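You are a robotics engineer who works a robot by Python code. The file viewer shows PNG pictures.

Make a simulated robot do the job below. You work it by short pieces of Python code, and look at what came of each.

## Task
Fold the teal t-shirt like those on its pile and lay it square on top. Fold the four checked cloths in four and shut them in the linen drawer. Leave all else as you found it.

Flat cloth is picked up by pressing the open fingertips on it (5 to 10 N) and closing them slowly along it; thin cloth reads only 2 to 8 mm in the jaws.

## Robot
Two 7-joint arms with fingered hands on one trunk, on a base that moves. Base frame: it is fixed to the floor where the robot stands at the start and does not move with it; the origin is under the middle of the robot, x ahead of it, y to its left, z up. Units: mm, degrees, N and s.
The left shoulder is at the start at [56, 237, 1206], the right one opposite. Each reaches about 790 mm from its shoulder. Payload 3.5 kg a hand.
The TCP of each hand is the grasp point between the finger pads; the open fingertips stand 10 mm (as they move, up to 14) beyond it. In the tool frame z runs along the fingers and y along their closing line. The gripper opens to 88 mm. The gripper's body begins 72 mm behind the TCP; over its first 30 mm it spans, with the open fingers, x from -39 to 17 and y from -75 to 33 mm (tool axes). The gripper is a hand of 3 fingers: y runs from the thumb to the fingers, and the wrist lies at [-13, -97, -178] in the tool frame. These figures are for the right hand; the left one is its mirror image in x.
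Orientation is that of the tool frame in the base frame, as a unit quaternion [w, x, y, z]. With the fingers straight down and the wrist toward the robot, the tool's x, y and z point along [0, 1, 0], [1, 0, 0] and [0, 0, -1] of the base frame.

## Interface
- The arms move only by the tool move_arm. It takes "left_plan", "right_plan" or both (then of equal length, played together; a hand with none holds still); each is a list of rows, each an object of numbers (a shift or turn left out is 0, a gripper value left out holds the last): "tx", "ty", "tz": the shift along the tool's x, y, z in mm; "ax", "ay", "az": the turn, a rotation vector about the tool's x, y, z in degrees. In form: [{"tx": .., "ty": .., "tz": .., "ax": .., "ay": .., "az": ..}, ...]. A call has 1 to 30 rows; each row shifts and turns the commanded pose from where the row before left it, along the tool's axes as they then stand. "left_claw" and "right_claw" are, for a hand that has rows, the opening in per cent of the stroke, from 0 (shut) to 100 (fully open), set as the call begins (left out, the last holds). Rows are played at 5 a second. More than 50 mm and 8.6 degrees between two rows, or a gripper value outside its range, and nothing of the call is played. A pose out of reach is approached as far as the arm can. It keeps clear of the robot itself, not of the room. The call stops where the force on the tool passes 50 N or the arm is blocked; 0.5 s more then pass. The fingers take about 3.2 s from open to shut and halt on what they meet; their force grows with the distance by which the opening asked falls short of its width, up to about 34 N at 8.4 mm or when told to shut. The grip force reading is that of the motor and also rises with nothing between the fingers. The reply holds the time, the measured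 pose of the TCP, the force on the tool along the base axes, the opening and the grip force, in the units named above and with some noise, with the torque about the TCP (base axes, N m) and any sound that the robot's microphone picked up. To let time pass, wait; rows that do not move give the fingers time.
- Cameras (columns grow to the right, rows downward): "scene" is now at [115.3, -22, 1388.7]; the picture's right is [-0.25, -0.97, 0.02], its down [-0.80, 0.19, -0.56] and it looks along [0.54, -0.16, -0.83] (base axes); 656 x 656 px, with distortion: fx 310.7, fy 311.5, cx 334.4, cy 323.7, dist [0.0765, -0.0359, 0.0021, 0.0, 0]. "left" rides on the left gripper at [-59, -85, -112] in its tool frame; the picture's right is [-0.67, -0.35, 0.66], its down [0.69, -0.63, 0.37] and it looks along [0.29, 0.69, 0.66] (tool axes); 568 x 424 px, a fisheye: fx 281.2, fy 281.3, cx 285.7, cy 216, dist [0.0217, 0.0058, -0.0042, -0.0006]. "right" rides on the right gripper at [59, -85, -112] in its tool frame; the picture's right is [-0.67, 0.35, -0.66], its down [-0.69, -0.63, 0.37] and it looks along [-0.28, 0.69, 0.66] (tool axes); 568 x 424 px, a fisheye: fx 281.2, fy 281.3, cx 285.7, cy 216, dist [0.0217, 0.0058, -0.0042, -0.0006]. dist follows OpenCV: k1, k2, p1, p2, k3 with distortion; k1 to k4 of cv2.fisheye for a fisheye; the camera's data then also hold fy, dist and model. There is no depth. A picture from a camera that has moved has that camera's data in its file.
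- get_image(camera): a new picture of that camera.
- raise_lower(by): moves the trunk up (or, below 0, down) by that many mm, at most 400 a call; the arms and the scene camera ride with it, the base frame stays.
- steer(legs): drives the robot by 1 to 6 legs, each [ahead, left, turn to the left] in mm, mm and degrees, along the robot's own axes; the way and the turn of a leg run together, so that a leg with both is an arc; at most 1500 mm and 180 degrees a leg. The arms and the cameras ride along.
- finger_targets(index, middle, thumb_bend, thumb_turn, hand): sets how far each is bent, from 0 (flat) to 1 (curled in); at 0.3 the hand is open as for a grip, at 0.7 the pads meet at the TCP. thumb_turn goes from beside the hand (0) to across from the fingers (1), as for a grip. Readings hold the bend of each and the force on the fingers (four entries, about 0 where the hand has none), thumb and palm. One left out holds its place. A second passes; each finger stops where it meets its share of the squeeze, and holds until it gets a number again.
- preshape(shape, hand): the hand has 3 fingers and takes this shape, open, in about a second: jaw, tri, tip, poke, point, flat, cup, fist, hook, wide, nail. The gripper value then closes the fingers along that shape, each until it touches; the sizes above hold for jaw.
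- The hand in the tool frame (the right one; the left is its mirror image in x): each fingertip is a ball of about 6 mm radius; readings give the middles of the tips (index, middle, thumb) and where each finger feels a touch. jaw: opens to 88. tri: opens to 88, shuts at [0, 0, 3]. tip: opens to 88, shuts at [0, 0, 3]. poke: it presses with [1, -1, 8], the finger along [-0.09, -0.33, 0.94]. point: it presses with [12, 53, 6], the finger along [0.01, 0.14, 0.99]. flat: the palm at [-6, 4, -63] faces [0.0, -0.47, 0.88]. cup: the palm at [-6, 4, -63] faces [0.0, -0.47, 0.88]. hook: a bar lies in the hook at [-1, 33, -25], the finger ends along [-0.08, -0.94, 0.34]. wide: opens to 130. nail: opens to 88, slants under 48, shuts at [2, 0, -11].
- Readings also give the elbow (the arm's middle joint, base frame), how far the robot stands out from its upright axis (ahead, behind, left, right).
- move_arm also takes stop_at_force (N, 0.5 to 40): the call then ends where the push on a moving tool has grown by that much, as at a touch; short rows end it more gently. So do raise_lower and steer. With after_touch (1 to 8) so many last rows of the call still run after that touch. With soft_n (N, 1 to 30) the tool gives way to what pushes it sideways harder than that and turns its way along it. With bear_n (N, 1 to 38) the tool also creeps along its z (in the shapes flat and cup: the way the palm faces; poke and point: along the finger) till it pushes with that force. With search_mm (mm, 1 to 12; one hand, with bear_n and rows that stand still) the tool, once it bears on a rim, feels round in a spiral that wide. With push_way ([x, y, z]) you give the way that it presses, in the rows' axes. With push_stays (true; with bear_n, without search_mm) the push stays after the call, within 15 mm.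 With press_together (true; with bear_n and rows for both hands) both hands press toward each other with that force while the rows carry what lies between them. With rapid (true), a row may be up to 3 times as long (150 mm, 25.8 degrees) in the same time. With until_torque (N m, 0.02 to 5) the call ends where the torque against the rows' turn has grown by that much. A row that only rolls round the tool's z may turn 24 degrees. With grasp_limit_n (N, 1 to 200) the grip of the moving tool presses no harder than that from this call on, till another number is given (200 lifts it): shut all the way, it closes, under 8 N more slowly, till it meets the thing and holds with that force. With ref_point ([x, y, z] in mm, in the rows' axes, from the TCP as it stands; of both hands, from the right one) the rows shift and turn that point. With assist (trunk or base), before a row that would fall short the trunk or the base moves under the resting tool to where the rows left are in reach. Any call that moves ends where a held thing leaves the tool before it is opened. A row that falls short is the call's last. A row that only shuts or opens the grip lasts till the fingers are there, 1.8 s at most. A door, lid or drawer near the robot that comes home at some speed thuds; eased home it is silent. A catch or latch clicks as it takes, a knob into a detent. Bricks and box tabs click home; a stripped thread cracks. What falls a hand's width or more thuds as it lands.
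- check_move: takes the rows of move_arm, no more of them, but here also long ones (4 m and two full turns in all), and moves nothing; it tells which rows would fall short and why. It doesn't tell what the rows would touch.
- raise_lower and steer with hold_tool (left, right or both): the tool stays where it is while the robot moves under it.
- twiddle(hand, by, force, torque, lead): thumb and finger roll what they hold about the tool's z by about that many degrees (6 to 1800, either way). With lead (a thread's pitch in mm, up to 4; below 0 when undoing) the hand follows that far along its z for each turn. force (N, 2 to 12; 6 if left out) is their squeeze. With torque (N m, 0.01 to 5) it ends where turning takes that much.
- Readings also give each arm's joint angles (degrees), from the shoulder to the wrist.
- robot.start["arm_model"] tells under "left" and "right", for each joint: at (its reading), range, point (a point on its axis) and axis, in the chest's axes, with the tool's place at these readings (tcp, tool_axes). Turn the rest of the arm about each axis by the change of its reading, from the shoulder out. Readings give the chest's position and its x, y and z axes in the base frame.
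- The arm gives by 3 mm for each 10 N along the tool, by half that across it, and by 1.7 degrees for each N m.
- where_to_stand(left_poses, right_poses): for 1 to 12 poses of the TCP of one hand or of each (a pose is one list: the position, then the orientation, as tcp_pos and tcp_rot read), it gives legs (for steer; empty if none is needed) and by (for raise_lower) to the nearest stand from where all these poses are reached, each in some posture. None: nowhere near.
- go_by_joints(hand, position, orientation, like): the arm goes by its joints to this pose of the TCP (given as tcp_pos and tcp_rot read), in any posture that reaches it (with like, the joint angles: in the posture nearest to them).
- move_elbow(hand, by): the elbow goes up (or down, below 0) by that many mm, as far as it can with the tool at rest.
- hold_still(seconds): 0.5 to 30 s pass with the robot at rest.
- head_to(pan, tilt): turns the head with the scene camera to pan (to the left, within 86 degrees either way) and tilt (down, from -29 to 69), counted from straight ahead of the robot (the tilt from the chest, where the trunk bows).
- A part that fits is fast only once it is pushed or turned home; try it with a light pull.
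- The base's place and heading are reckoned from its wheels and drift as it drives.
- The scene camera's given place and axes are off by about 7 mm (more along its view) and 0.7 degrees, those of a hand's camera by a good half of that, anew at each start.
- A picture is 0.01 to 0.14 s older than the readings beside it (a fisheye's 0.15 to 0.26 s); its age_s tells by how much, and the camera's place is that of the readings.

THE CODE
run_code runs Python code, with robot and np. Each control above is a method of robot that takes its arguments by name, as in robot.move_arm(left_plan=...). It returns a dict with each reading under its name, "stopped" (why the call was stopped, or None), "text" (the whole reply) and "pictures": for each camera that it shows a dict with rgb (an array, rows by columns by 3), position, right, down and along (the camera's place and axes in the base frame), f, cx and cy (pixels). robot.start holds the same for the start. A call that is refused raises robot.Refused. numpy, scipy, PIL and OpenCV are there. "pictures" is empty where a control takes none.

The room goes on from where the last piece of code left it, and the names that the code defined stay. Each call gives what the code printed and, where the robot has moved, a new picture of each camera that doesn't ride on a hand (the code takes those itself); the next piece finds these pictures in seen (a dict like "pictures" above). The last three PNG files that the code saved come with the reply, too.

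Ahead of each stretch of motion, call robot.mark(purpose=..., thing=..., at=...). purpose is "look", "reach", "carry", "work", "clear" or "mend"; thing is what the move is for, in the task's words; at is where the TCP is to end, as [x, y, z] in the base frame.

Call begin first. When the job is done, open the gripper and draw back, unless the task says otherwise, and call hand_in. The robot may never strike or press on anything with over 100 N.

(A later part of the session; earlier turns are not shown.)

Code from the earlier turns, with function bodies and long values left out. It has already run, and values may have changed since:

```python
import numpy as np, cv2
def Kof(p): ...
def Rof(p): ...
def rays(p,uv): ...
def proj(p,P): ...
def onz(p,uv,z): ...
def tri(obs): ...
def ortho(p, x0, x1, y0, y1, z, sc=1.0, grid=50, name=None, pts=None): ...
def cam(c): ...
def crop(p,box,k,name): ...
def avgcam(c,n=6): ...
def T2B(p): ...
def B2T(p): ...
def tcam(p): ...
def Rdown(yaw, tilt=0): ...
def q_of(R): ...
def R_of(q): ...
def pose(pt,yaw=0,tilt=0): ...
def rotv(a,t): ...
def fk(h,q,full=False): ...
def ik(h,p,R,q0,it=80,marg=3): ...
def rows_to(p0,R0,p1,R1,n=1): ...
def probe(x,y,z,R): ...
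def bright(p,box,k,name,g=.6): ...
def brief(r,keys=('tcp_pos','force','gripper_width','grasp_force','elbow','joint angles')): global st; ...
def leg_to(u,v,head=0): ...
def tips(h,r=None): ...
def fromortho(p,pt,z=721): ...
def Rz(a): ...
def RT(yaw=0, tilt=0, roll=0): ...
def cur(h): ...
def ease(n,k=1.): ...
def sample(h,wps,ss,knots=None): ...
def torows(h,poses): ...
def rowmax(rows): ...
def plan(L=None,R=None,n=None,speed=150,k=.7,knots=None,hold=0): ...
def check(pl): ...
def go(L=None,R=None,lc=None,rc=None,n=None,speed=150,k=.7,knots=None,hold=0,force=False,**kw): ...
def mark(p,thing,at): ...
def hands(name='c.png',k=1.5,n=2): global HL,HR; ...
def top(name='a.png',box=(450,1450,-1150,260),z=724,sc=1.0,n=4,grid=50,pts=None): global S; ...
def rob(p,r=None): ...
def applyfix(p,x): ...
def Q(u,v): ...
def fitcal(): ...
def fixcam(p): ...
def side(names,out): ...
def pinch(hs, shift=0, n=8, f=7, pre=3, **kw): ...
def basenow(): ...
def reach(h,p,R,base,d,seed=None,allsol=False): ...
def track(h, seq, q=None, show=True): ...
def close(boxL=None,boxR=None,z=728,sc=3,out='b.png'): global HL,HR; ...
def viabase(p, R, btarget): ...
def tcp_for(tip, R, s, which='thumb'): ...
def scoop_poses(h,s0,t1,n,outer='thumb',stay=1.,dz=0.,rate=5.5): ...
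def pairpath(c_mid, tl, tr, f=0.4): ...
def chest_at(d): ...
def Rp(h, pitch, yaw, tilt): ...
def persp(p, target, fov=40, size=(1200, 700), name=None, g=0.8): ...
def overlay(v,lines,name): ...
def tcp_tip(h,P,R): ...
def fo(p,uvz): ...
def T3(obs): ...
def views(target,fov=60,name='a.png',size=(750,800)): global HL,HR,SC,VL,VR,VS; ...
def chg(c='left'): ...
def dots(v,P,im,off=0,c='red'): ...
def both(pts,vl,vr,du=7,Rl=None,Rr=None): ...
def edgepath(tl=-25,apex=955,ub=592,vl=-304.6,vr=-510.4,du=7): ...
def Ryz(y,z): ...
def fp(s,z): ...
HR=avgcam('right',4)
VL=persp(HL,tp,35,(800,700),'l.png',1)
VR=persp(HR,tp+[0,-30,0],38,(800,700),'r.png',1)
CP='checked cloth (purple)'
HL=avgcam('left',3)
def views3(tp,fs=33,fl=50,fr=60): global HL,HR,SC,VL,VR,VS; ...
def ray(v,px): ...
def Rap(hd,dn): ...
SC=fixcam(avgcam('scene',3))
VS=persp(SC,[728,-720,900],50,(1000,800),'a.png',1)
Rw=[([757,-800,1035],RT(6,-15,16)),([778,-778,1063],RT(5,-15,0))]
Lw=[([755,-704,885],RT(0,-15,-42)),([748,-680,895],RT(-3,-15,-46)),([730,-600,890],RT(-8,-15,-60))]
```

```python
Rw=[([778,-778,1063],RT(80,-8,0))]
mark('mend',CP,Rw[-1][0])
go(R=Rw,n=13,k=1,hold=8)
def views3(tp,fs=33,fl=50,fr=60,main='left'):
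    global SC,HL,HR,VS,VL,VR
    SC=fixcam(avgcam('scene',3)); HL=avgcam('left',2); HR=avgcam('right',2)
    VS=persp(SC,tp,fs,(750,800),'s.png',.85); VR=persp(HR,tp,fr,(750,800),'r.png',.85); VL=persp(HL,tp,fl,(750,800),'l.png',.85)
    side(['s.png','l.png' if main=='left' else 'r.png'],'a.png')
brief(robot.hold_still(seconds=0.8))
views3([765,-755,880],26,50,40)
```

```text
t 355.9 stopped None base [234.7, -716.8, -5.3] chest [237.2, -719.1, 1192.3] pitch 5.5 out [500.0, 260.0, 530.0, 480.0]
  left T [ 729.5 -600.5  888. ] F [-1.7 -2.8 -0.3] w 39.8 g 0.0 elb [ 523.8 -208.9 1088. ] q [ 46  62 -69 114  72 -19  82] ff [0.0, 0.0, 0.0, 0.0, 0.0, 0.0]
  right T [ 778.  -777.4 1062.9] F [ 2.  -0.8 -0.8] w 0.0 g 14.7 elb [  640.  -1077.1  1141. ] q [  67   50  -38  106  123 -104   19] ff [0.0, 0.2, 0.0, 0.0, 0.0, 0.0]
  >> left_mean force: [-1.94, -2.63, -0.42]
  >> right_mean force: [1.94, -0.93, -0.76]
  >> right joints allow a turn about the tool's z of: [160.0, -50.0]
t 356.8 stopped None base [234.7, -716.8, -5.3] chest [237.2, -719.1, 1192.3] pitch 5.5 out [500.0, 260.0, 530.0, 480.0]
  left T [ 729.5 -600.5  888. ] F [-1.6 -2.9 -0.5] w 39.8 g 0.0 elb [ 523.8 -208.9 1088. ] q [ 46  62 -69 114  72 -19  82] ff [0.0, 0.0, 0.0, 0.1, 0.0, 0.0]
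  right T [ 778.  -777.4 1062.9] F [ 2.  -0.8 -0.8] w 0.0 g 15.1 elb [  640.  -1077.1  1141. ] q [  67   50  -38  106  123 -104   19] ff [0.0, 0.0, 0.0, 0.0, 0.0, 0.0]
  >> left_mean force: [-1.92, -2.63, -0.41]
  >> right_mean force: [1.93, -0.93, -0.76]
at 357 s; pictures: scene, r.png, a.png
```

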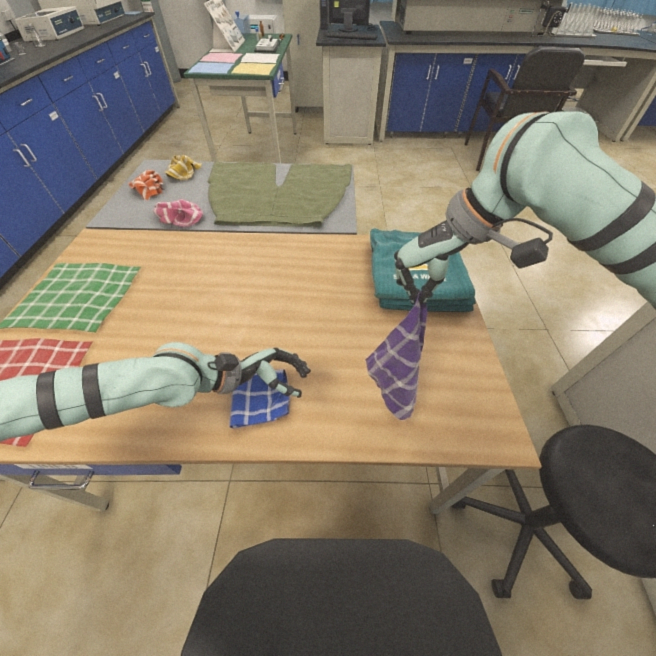

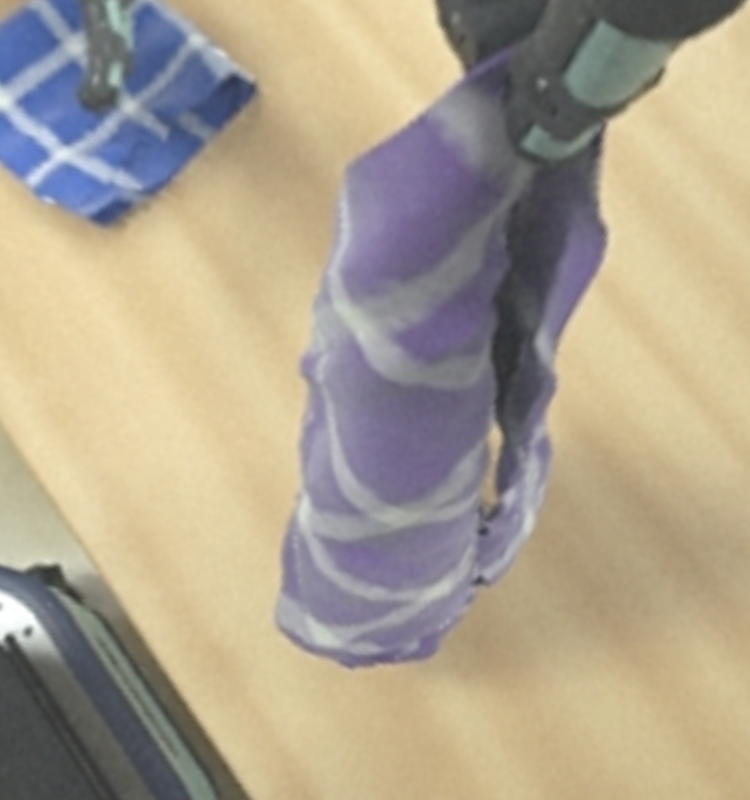

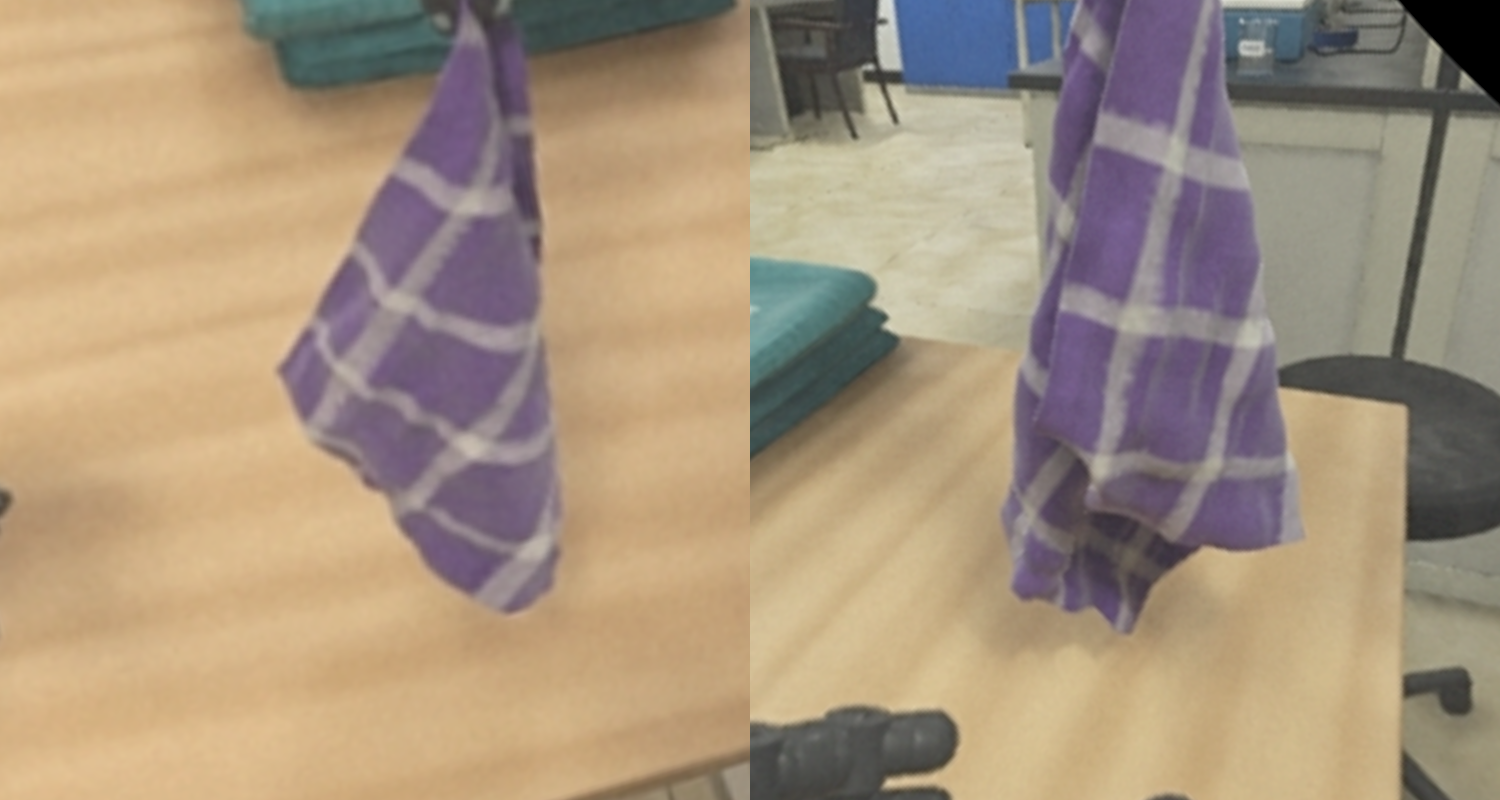

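```python
Pa=T3([(VS,(278,370)),(VL,(285,428))])
X5=T3([(VS,(315,432)),(VL,(352,468))])
X4=T3([(VS,(347,372)),(VL,(385,318))])
E4=T3([(VS,(315,322)),(VL,(312,298))])
X25=T3([(VS,(402,502)),(VL,(462,468))])
views3((Pa+X5)/2,9,18,14)
```

```text
[ 783.9 -722.5  883.7] [0.3 0.3]
[ 764.8 -731.7  866.8] [0. 0.]
[ 757.  -742.8  916.2] [0.6 0.6]
[ 777.3 -735.9  922.2] [1.4 1.4]
[ 733.4 -757.5  857.1] [0.4 0.4]
at 357 s; pictures: r.png, a.png
```

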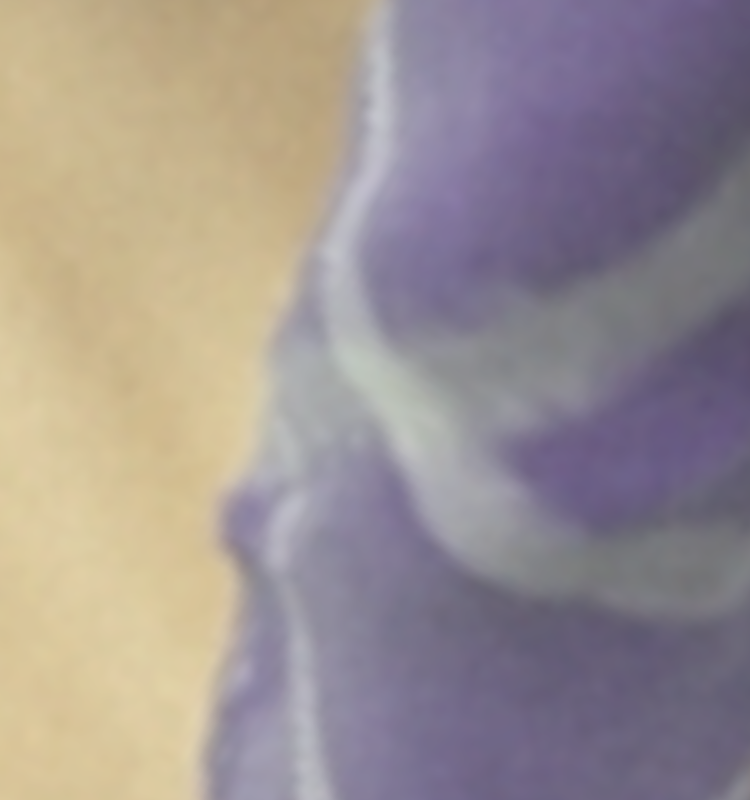

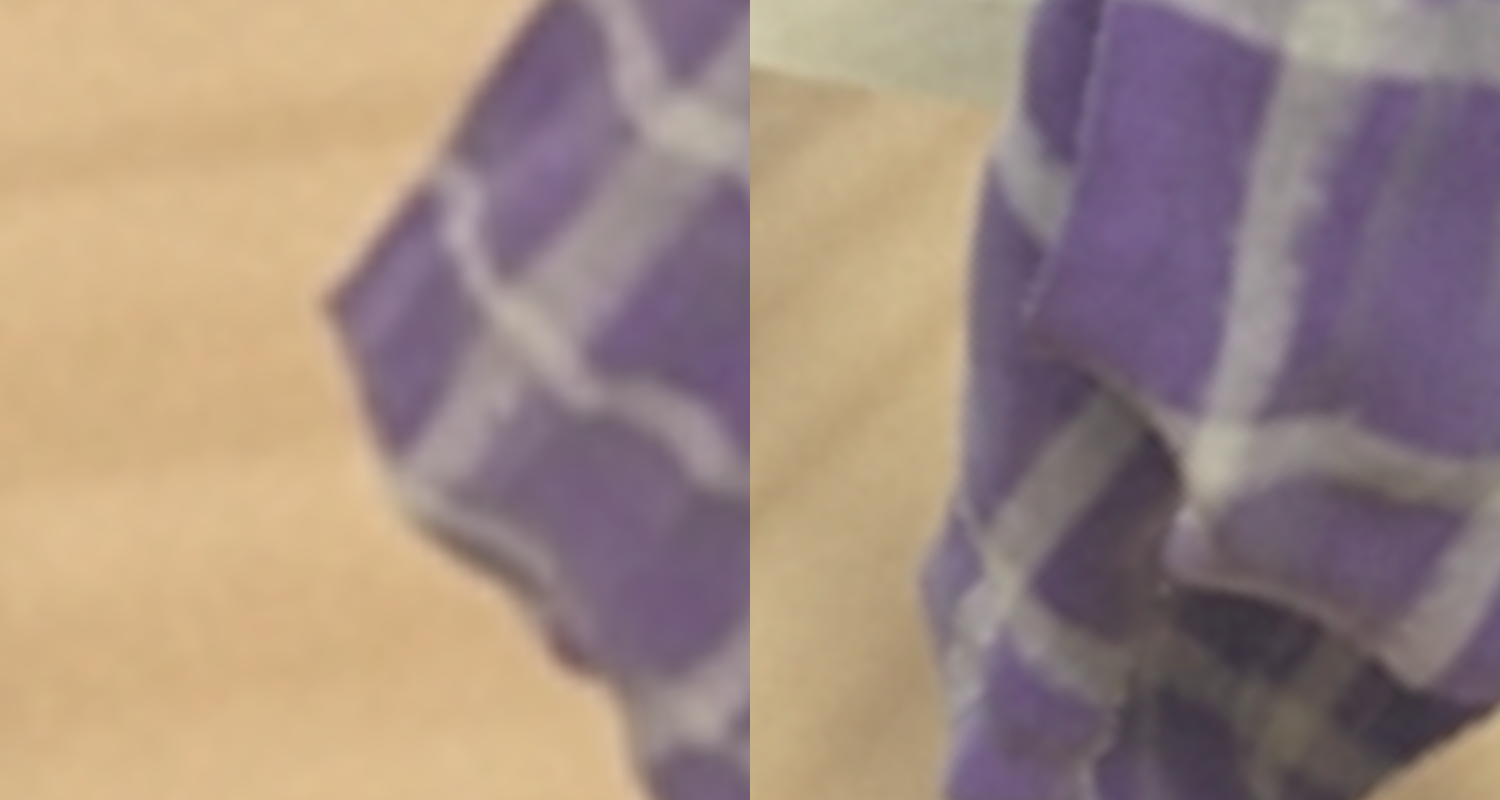

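```python
def Lap(hd,dn):
    a=np.radians(hd); b=np.radians(dn); return Ryz([-np.sin(a),np.cos(a),0],[np.cos(a)*np.cos(b),np.sin(a)*np.cos(b),-np.sin(b)])
Rg=Lap(222,22); print(Rg)
P1=np.array([761.5,-738.5,906.]); G=P1-Rg[:,2]*2.5
Lw=[([790,-640,925],Lap(236,26)),(G-Rg[:,2]*52,Rg),(G,Rg)]
print(check(plan(Lw,None,speed=100)))
mark('mend',CP,G)
go(L=Lw,lc=30,speed=95)
print(B2T(tips('left')))
views3(P1+[5,5,-15],14,50,25)
```

```text
[[ 0.3  0.7 -0.7]
 [ 0.3 -0.7 -0.6]
 [-0.9 -0.  -0.4]]
(True, 'every row is in reach')
t 360.4 stopped None base [234.7, -716.8, -5.3] chest [237.8, -720.0, 1191.6] pitch 5.5 out [560.0, 260.0, 370.0, 480.0]
  left T [ 762.9 -737.1  906.3] F [-2.4 -3.3 -1. ] w 24.7 g 0.0 elb [ 593.5 -379.6 1003. ] q [ 50  22 -48  68 138 -68  11] ff [0.0, 0.0, 0.1, 0.0, 0.0, 0.1]
  right T [ 778.  -778.1 1062.8] F [ 1.6 -0.3 -0.8] w 0.0 g 15.4 elb [  640.  -1077.1  1141. ] q [  67   50  -38  107  123 -104   19] ff [0.1, 0.0, 0.1, 0.1, 0.0, 0.1]
  >> left joints allow a turn about the tool's z of: [40.0, -120.0]
[[ 772.1 -754.2  910.4]
 [ 775.4 -751.9  896.8]
 [ 747.1 -724.2  905.1]]
at 361 s; pictures: scene, r.png, a.png
```

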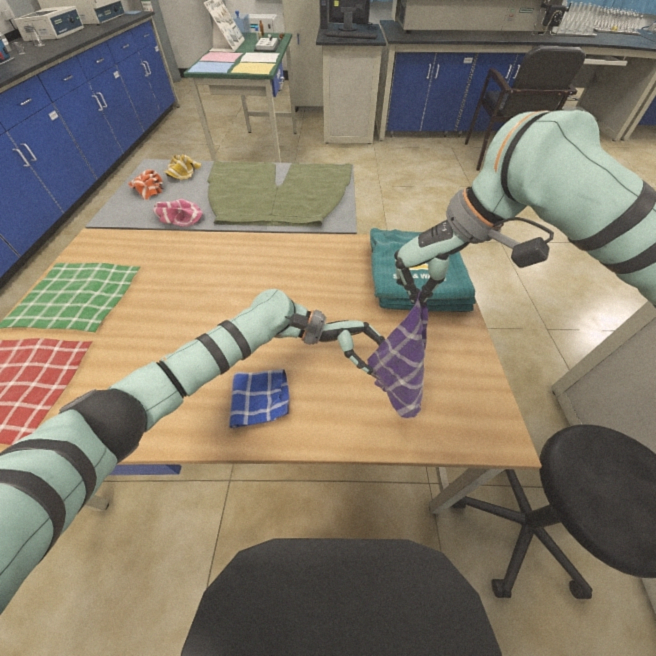

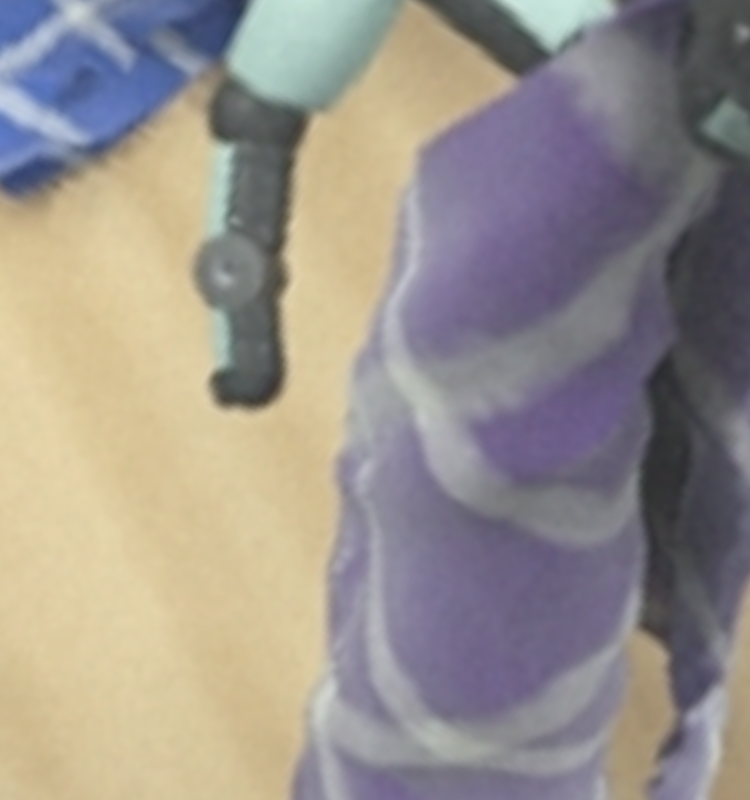

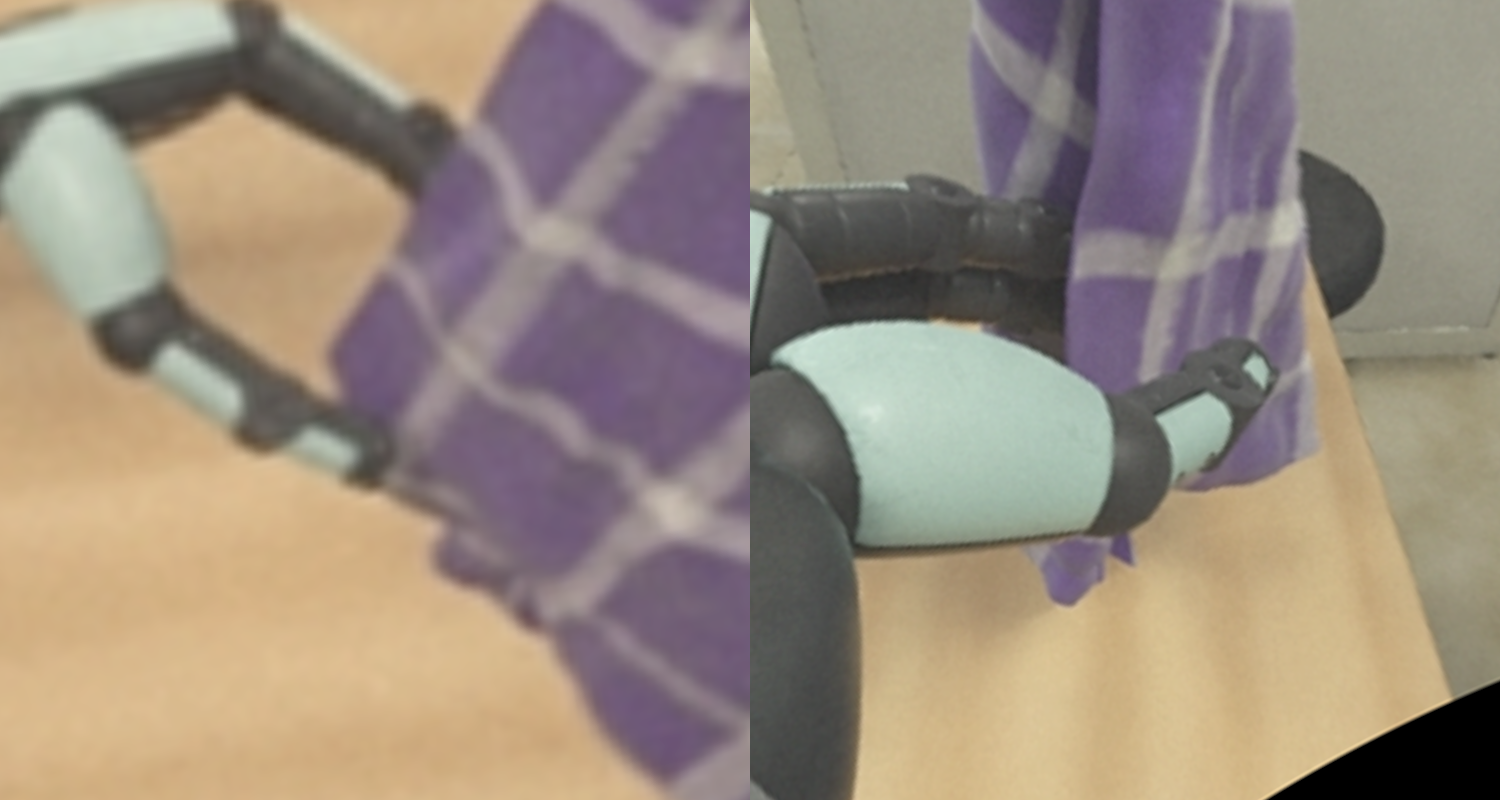

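```python
P2=np.array([770,-733.5,870.]); G2=P2-Rg[:,2]*2.5
mark('mend',CP,G2)
go(L=[(G+[1,0,-4],Rg),(G2,Rg)],lc=14,n=8,k=.5,knots=[0,.35,1])
print(B2T(tips('left')))
views3(P2,11,40,22)
```

```text
t 363.5 stopped None base [234.7, -716.8, -5.3] chest [237.8, -720.0, 1191.7] pitch 5.6 out [570.0, 260.0, 350.0, 480.0]
  left T [ 771.9 -731.2  871.3] F [-2.7 -4.6 -0.1] w 11.8 g 0.1 elb [ 592.  -399.9  996. ] q [ 50  18 -46  57 140 -73   5] ff [0.1, 0.0, 0.0, 0.0, 0.0, 0.0]
  right T [ 778.1 -778.2 1062.8] F [ 1.6 -0.3 -0.8] w 0.0 g 15.0 elb [  640.  -1077.1  1141. ] q [  67   50  -38  107  123 -104   19] ff [0.0, 0.1, 0.1, 0.0, 0.0, 0.1]
  >> left joints allow a turn about the tool's z of: [30.0, -110.0]
[[ 777.2 -743.1  874.7]
 [ 780.7 -738.9  861.5]
 [ 761.7 -723.9  869.7]]
at 364 s; pictures: scene, r.png, a.png
```

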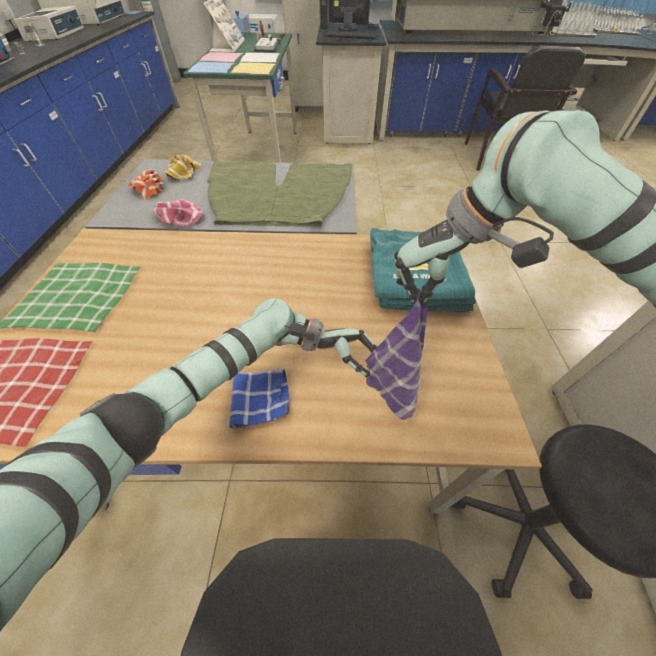

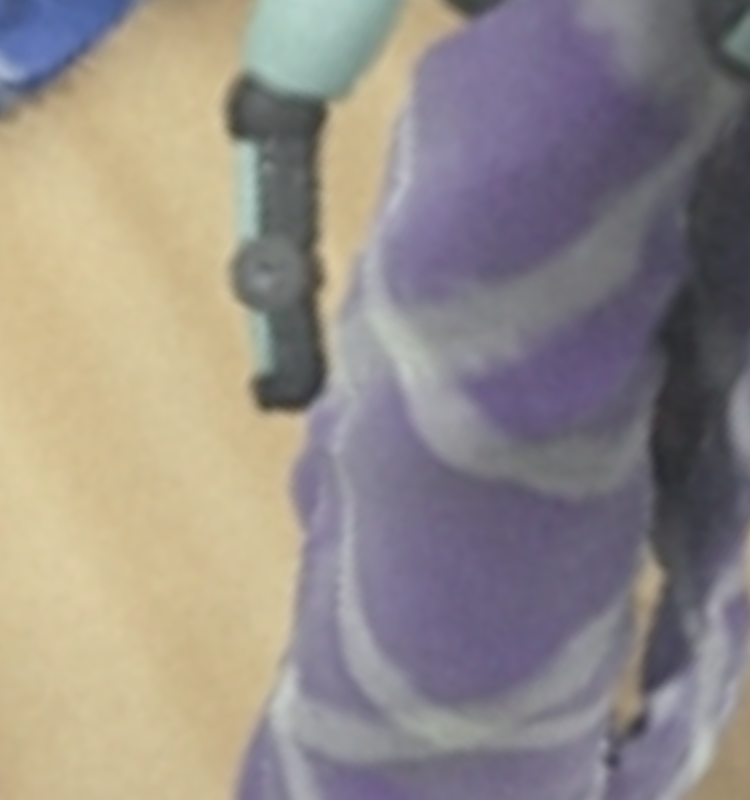

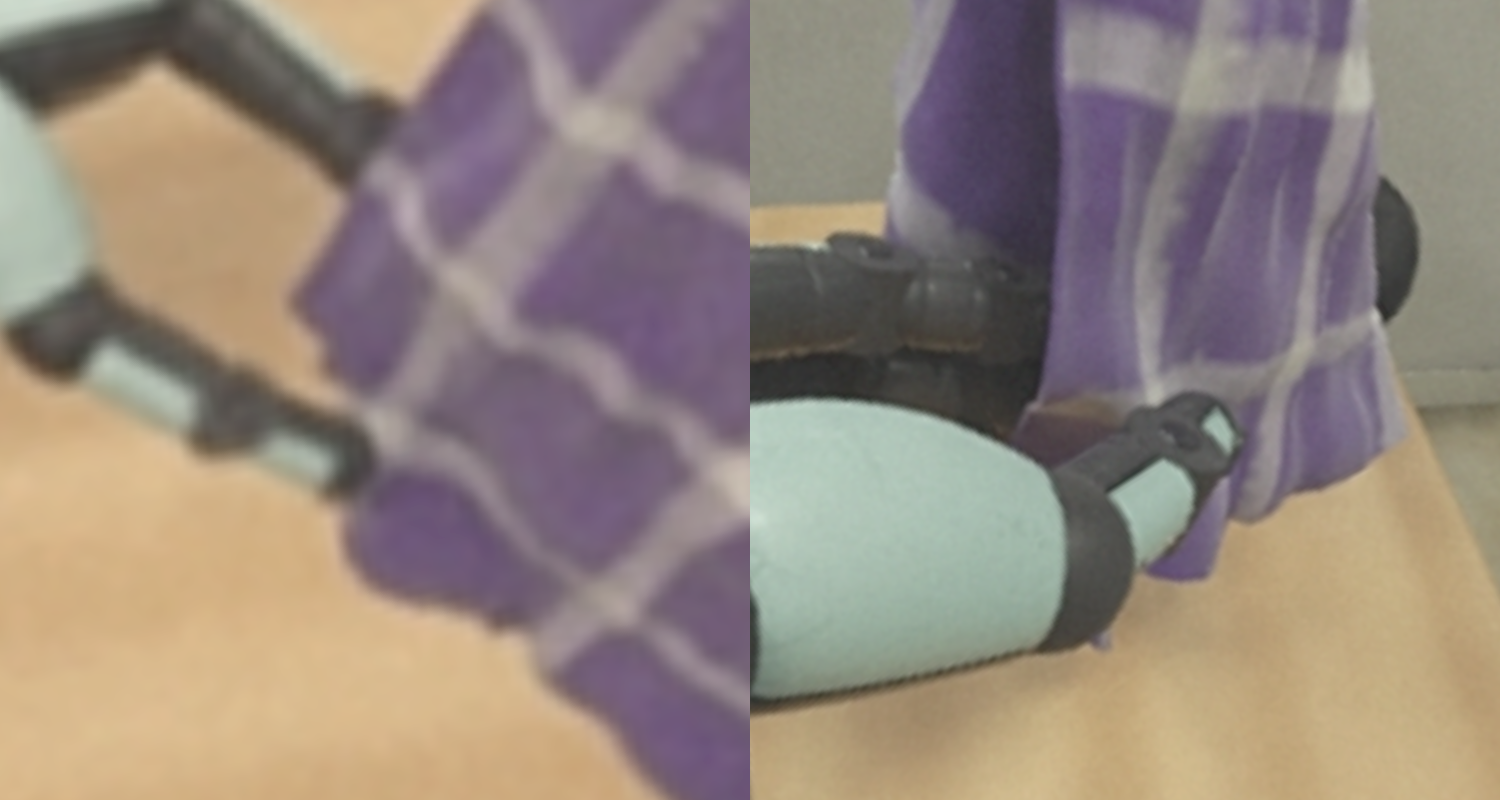

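```python
G3=G2+[3,2,-7]
go(L=[(G3,Rg)],lc=0,n=2,hold=4)
Lw=[([752,-672,895],RT(-25,-8,-52)),([728,-620,988],RT(-4,-15,-32))]
Rw=[([760,-800,1035],RT(45,-12,14)),([735,-830,990],RT(6,-15,30))]
mark('work',CP,Lw[-1][0])
go(L=Lw,R=Rw,speed=85,knots=[0,.48,1],hold=2)
hands('c.png')
SC=fixcam(avgcam('scene',3)); VS=persp(SC,[728,-720,900],50,(1000,800),'a.png',1)
```

```text
t 365.3 stopped None base [234.7, -716.8, -5.3] chest [237.8, -720.1, 1191.6] pitch 5.5 out [570.0, 260.0, 350.0, 480.0]
  left T [ 774.1 -730.   864.3] F [-3.  -4.   0.1] w 0.0 g 14.7 elb [ 592.5 -403.9  996. ] q [ 50  17 -46  55 140 -74   3] ff [0.0, 0.0, 0.0, 0.1, 0.2, 0.1]
  right T [ 778.2 -778.8 1063. ] F [ 1.7 -0.2 -1.4] w 0.0 g 15.3 elb [  640.  -1077.1  1141. ] q [  67   50  -38  107  123 -104   19] ff [0.0, 0.1, 0.0, 0.1, 0.0, 0.1]
  >> left_mean force: [-3.57, -3.49, 0.1]
  >> right_mean force: [1.67, -0.38, -1.25]
  >> left joints allow a turn about the tool's z of: [20.0, -110.0]
t 369.1 stopped None base [234.7, -716.8, -5.3] chest [236.8, -719.9, 1191.9] pitch 5.5 out [460.0, 260.0, 500.0, 570.0]
  left T [ 728.  -620.5  988.2] F [-1.1 -4.3 -0.7] w 0.0 g 15.2 elb [ 587.  -238.3 1156. ] q [ 67  60 -63 127  81 -70 113] ff [0.1, 0.0, 0.1, 0.0, 0.0, 0.0]
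  right T [ 734.7 -829.3  990.2] F [0.8 2.9 1.2] w 0.0 g 15.3 elb [  534.3 -1175.   1128. ] q [ 42  71 -36 129  93 -75  93] ff [0.0, 0.0, 0.1, 0.0, 0.0, 0.1]
  >> left_mean force: [-1.64, -4.21, -0.61]
  >> right_mean force: [1.4, 2.61, 1.25]
  >> left joints allow a turn about the tool's z of: [130.0, -100.0]
  >> right joints allow a turn about the tool's z of: [110.0, -110.0]
at 370 s; pictures: scene, c.png, a.png
```

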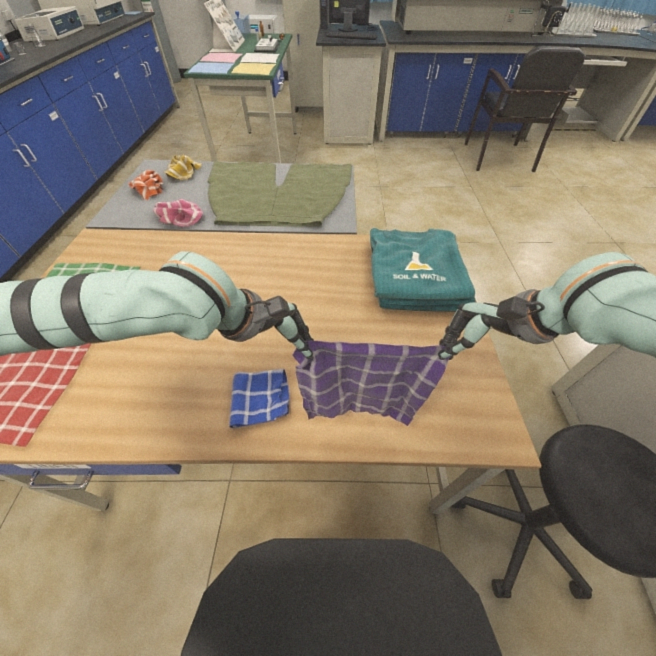

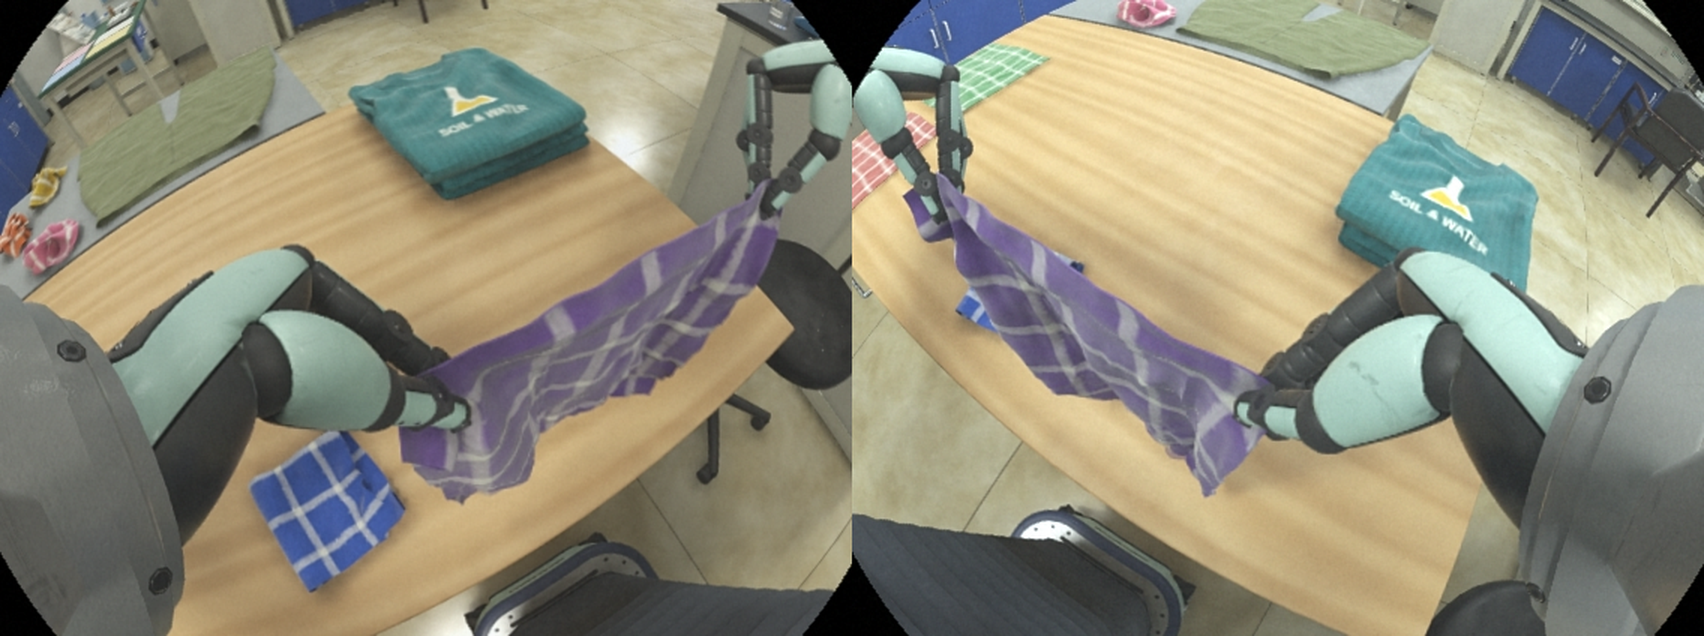

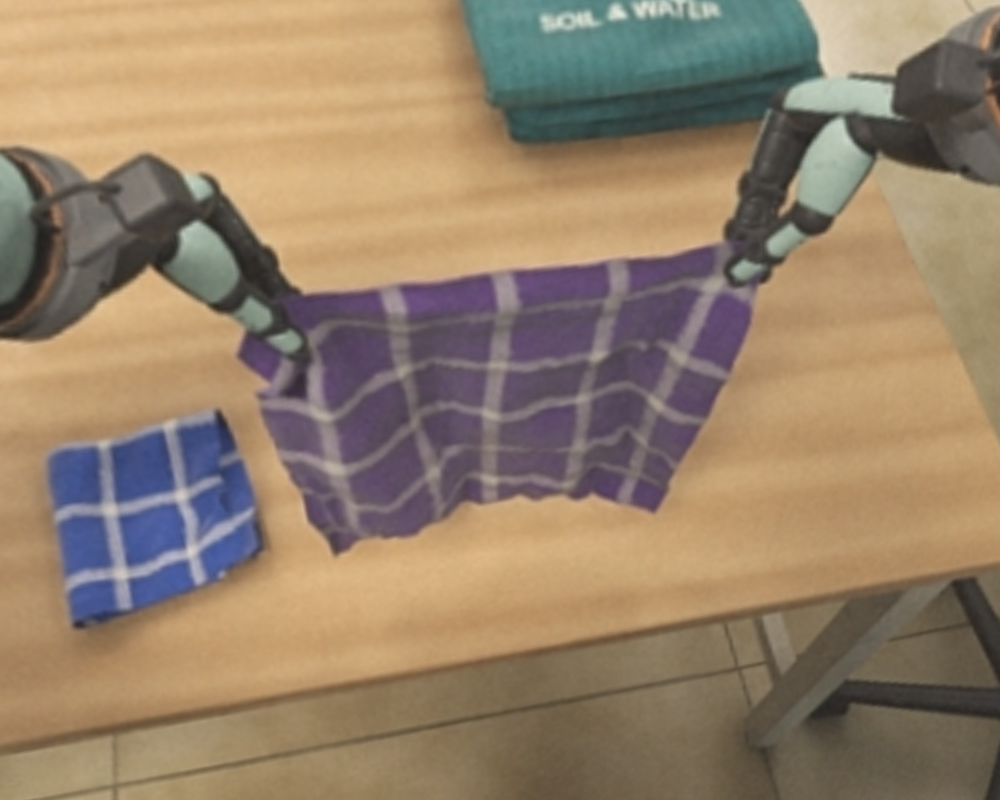

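```python
vl,vr=-628,-831.5
pts=[(665,965,-28),(610,935,-30),(605,893,-24)]
L=[([u,vl+d,z],RT(-3,t,r)) for (u,z,t),d,r in zip(pts,(3,1,0),(-24,-18,-14))]; R=[([u+7,vr+d,z],RT(5,t,r)) for (u,z,t),d,r in zip(pts,(3,1,0),(24,18,14))]
mark('work',CP,L[-1][0])
go(L=L,R=R,speed=120)
pts=[(692,850,-18),(792,790,-10),(915,746,-5)]
L=[([u,vl,z],RT(-3,t,-14)) for u,z,t in pts]; R=[([u+7,vr,z],RT(5,t,12)) for u,z,t in pts]
mark('work',CP,L[-1][0])
go(L=L,R=R,speed=150)
top('a.png',box=(600,1040,-1000,-420),z=724,sc=2.0)
hands('c.png')
```

```text
t 372.8 stopped None base [234.6, -716.8, -5.3] chest [236.5, -720.0, 1191.5] pitch 5.5 out [380.0, 260.0, 450.0, 560.0]
  left T [ 603.7 -628.3  893.4] F [-0.8 -1.3 -0.3] w 0.0 g 14.8 elb [ 619.4 -288.7 1126. ] q [ 70  48 -83 137  77 -91 136] ff [0.0, 0.1, 0.0, 0.0, 0.0, 0.0]
  right T [ 611.9 -831.8  893.1] F [ 1.3 -1.2 -0.4] w 0.0 g 15.2 elb [  529.4 -1167.5  1095. ] q [ 39  67 -55 144  80 -93 113] ff [0.0, 0.1, 0.0, 0.1, 0.0, 0.0]
  >> left joints allow a turn about the tool's z of: [60.0, -30.0]
  >> right joints allow a turn about the tool's z of: [40.0, -140.0]
t 375.9 stopped None base [234.6, -716.8, -5.3] chest [237.7, -720.0, 1191.9] pitch 5.5 out [640.0, 260.0, 340.0, 430.0]
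  left T [ 915.5 -628.   745.2] F [-1.5 -1.8 -0.9] w 0.0 g 14.7 elb [ 635.3 -407.6 1056. ] q [ 66  21 -81  53  62 -40  73] ff [0.1, 0.1, 0.0, 0.0, 0.0, 0.1]
  right T [ 923.  -830.4  746.4] F [ 1.  -0.9  0.7] w 0.0 g 14.9 elb [  609.4 -1025.5  1021. ] q [ 50  34 -55  63  60 -48  54] ff [0.0, 0.0, 0.1, 0.0, 0.0, 0.0]
  >> left joints allow a turn about the tool's z of: [10.0, -50.0]
  >> right joints allow a turn about the tool's z of: [70.0, -10.0]
at 376 s; pictures: scene, a.png, c.png
```

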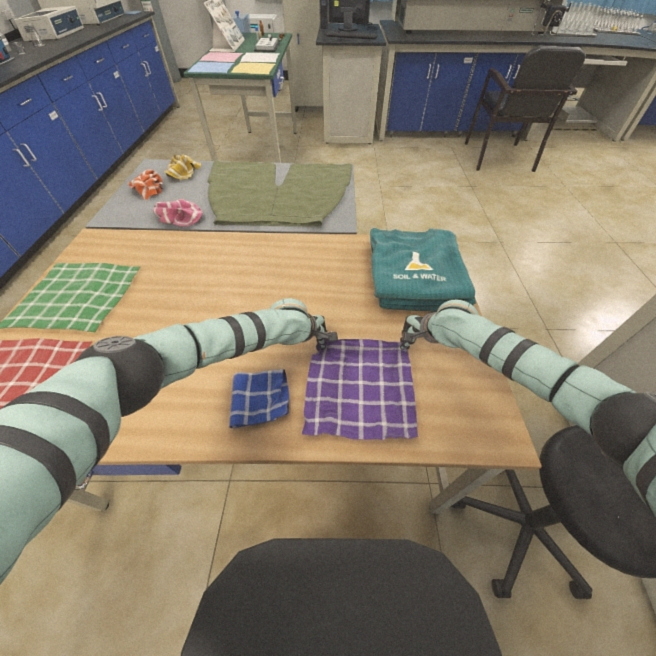

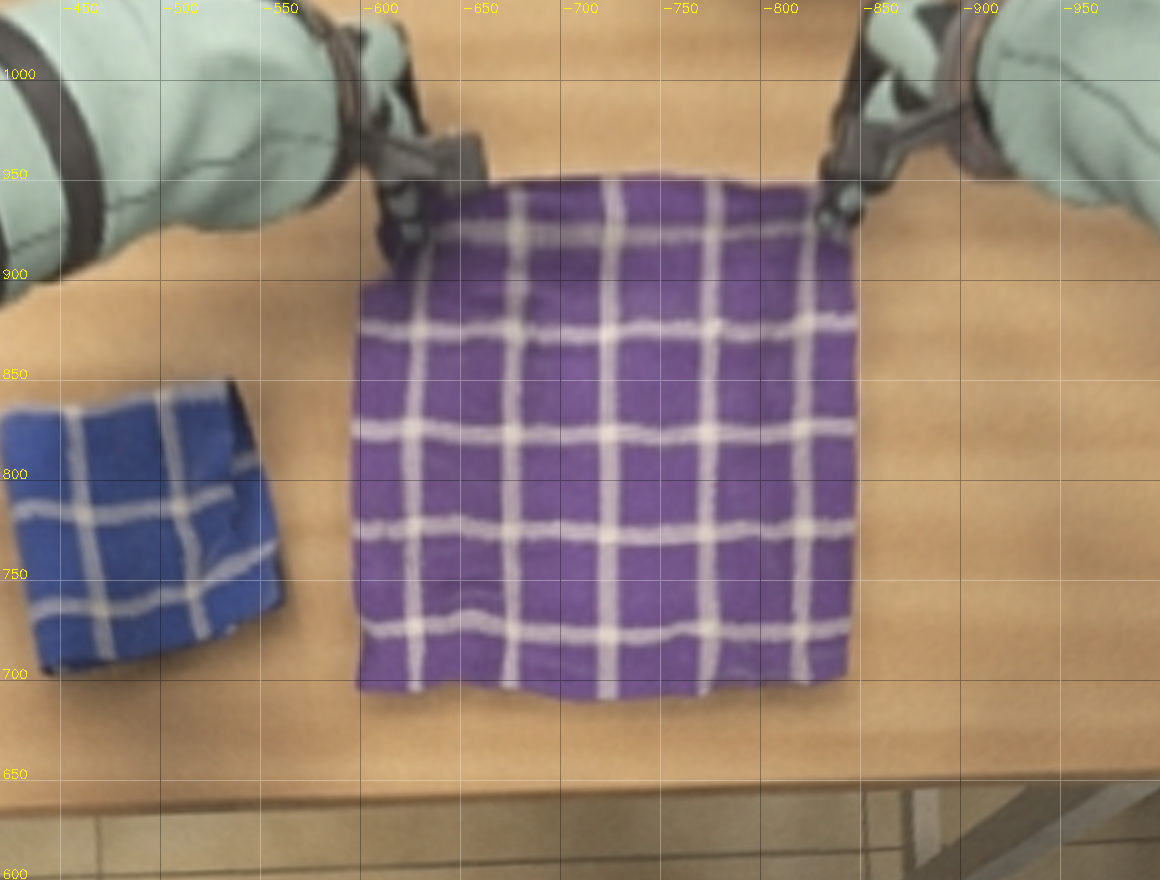

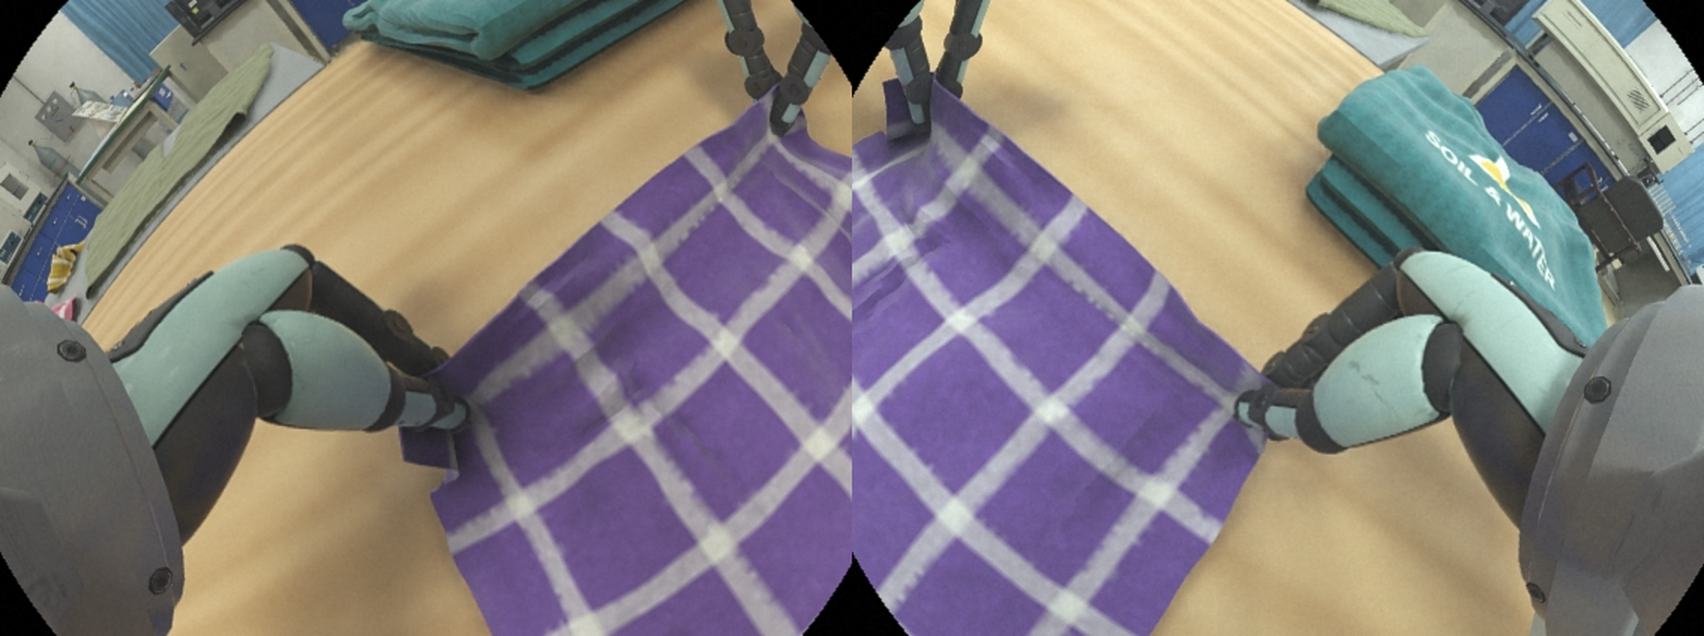

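```python
pts=[(884,792,2),(826,812,10),(768,790,18),(724,748,24)]
L=[([u,-628.5,z],RT(-1,t,-14)) for u,z,t in pts]; R=[([u+5,-830,z],RT(3,t,13)) for u,z,t in pts]
mark('work',CP,L[-1][0])
go(L=L,R=R,speed=115,knots=[0,.24,.49,.76,1])
top('a.png',box=(620,940,-940,-520),z=728,sc=3.0)
hands('c.png')
```

```text
t 378.4 stopped None base [234.7, -716.8, -5.3] chest [235.1, -719.5, 1192.4] pitch 5.4 out [430.0, 260.0, 430.0, 490.0]
  left T [ 723.2 -628.7  748.7] F [-0.6 -0.3 -0.7] w 0.0 g 14.9 elb [ 504.8 -307.   962. ] q [ 34  34 -81 105 -13 -74 129] ff [0.0, 0.0, 0.0, 0.0, 0.1, 0.0]
  right T [ 728.  -829.7  747. ] F [ 1.5 -0.   2.2] w 0.0 g 15.2 elb [  389.6 -1097.3   943. ] q [  3  39 -45 110 -22 -44  96] ff [0.0, 0.0, 0.0, 0.1, 0.0, 0.0]
  >> left joints allow a turn about the tool's z of: [90.0, -80.0]
  >> right joints allow a turn about the tool's z of: [70.0, -290.0]
at 379 s; pictures: scene, a.png, c.png
```

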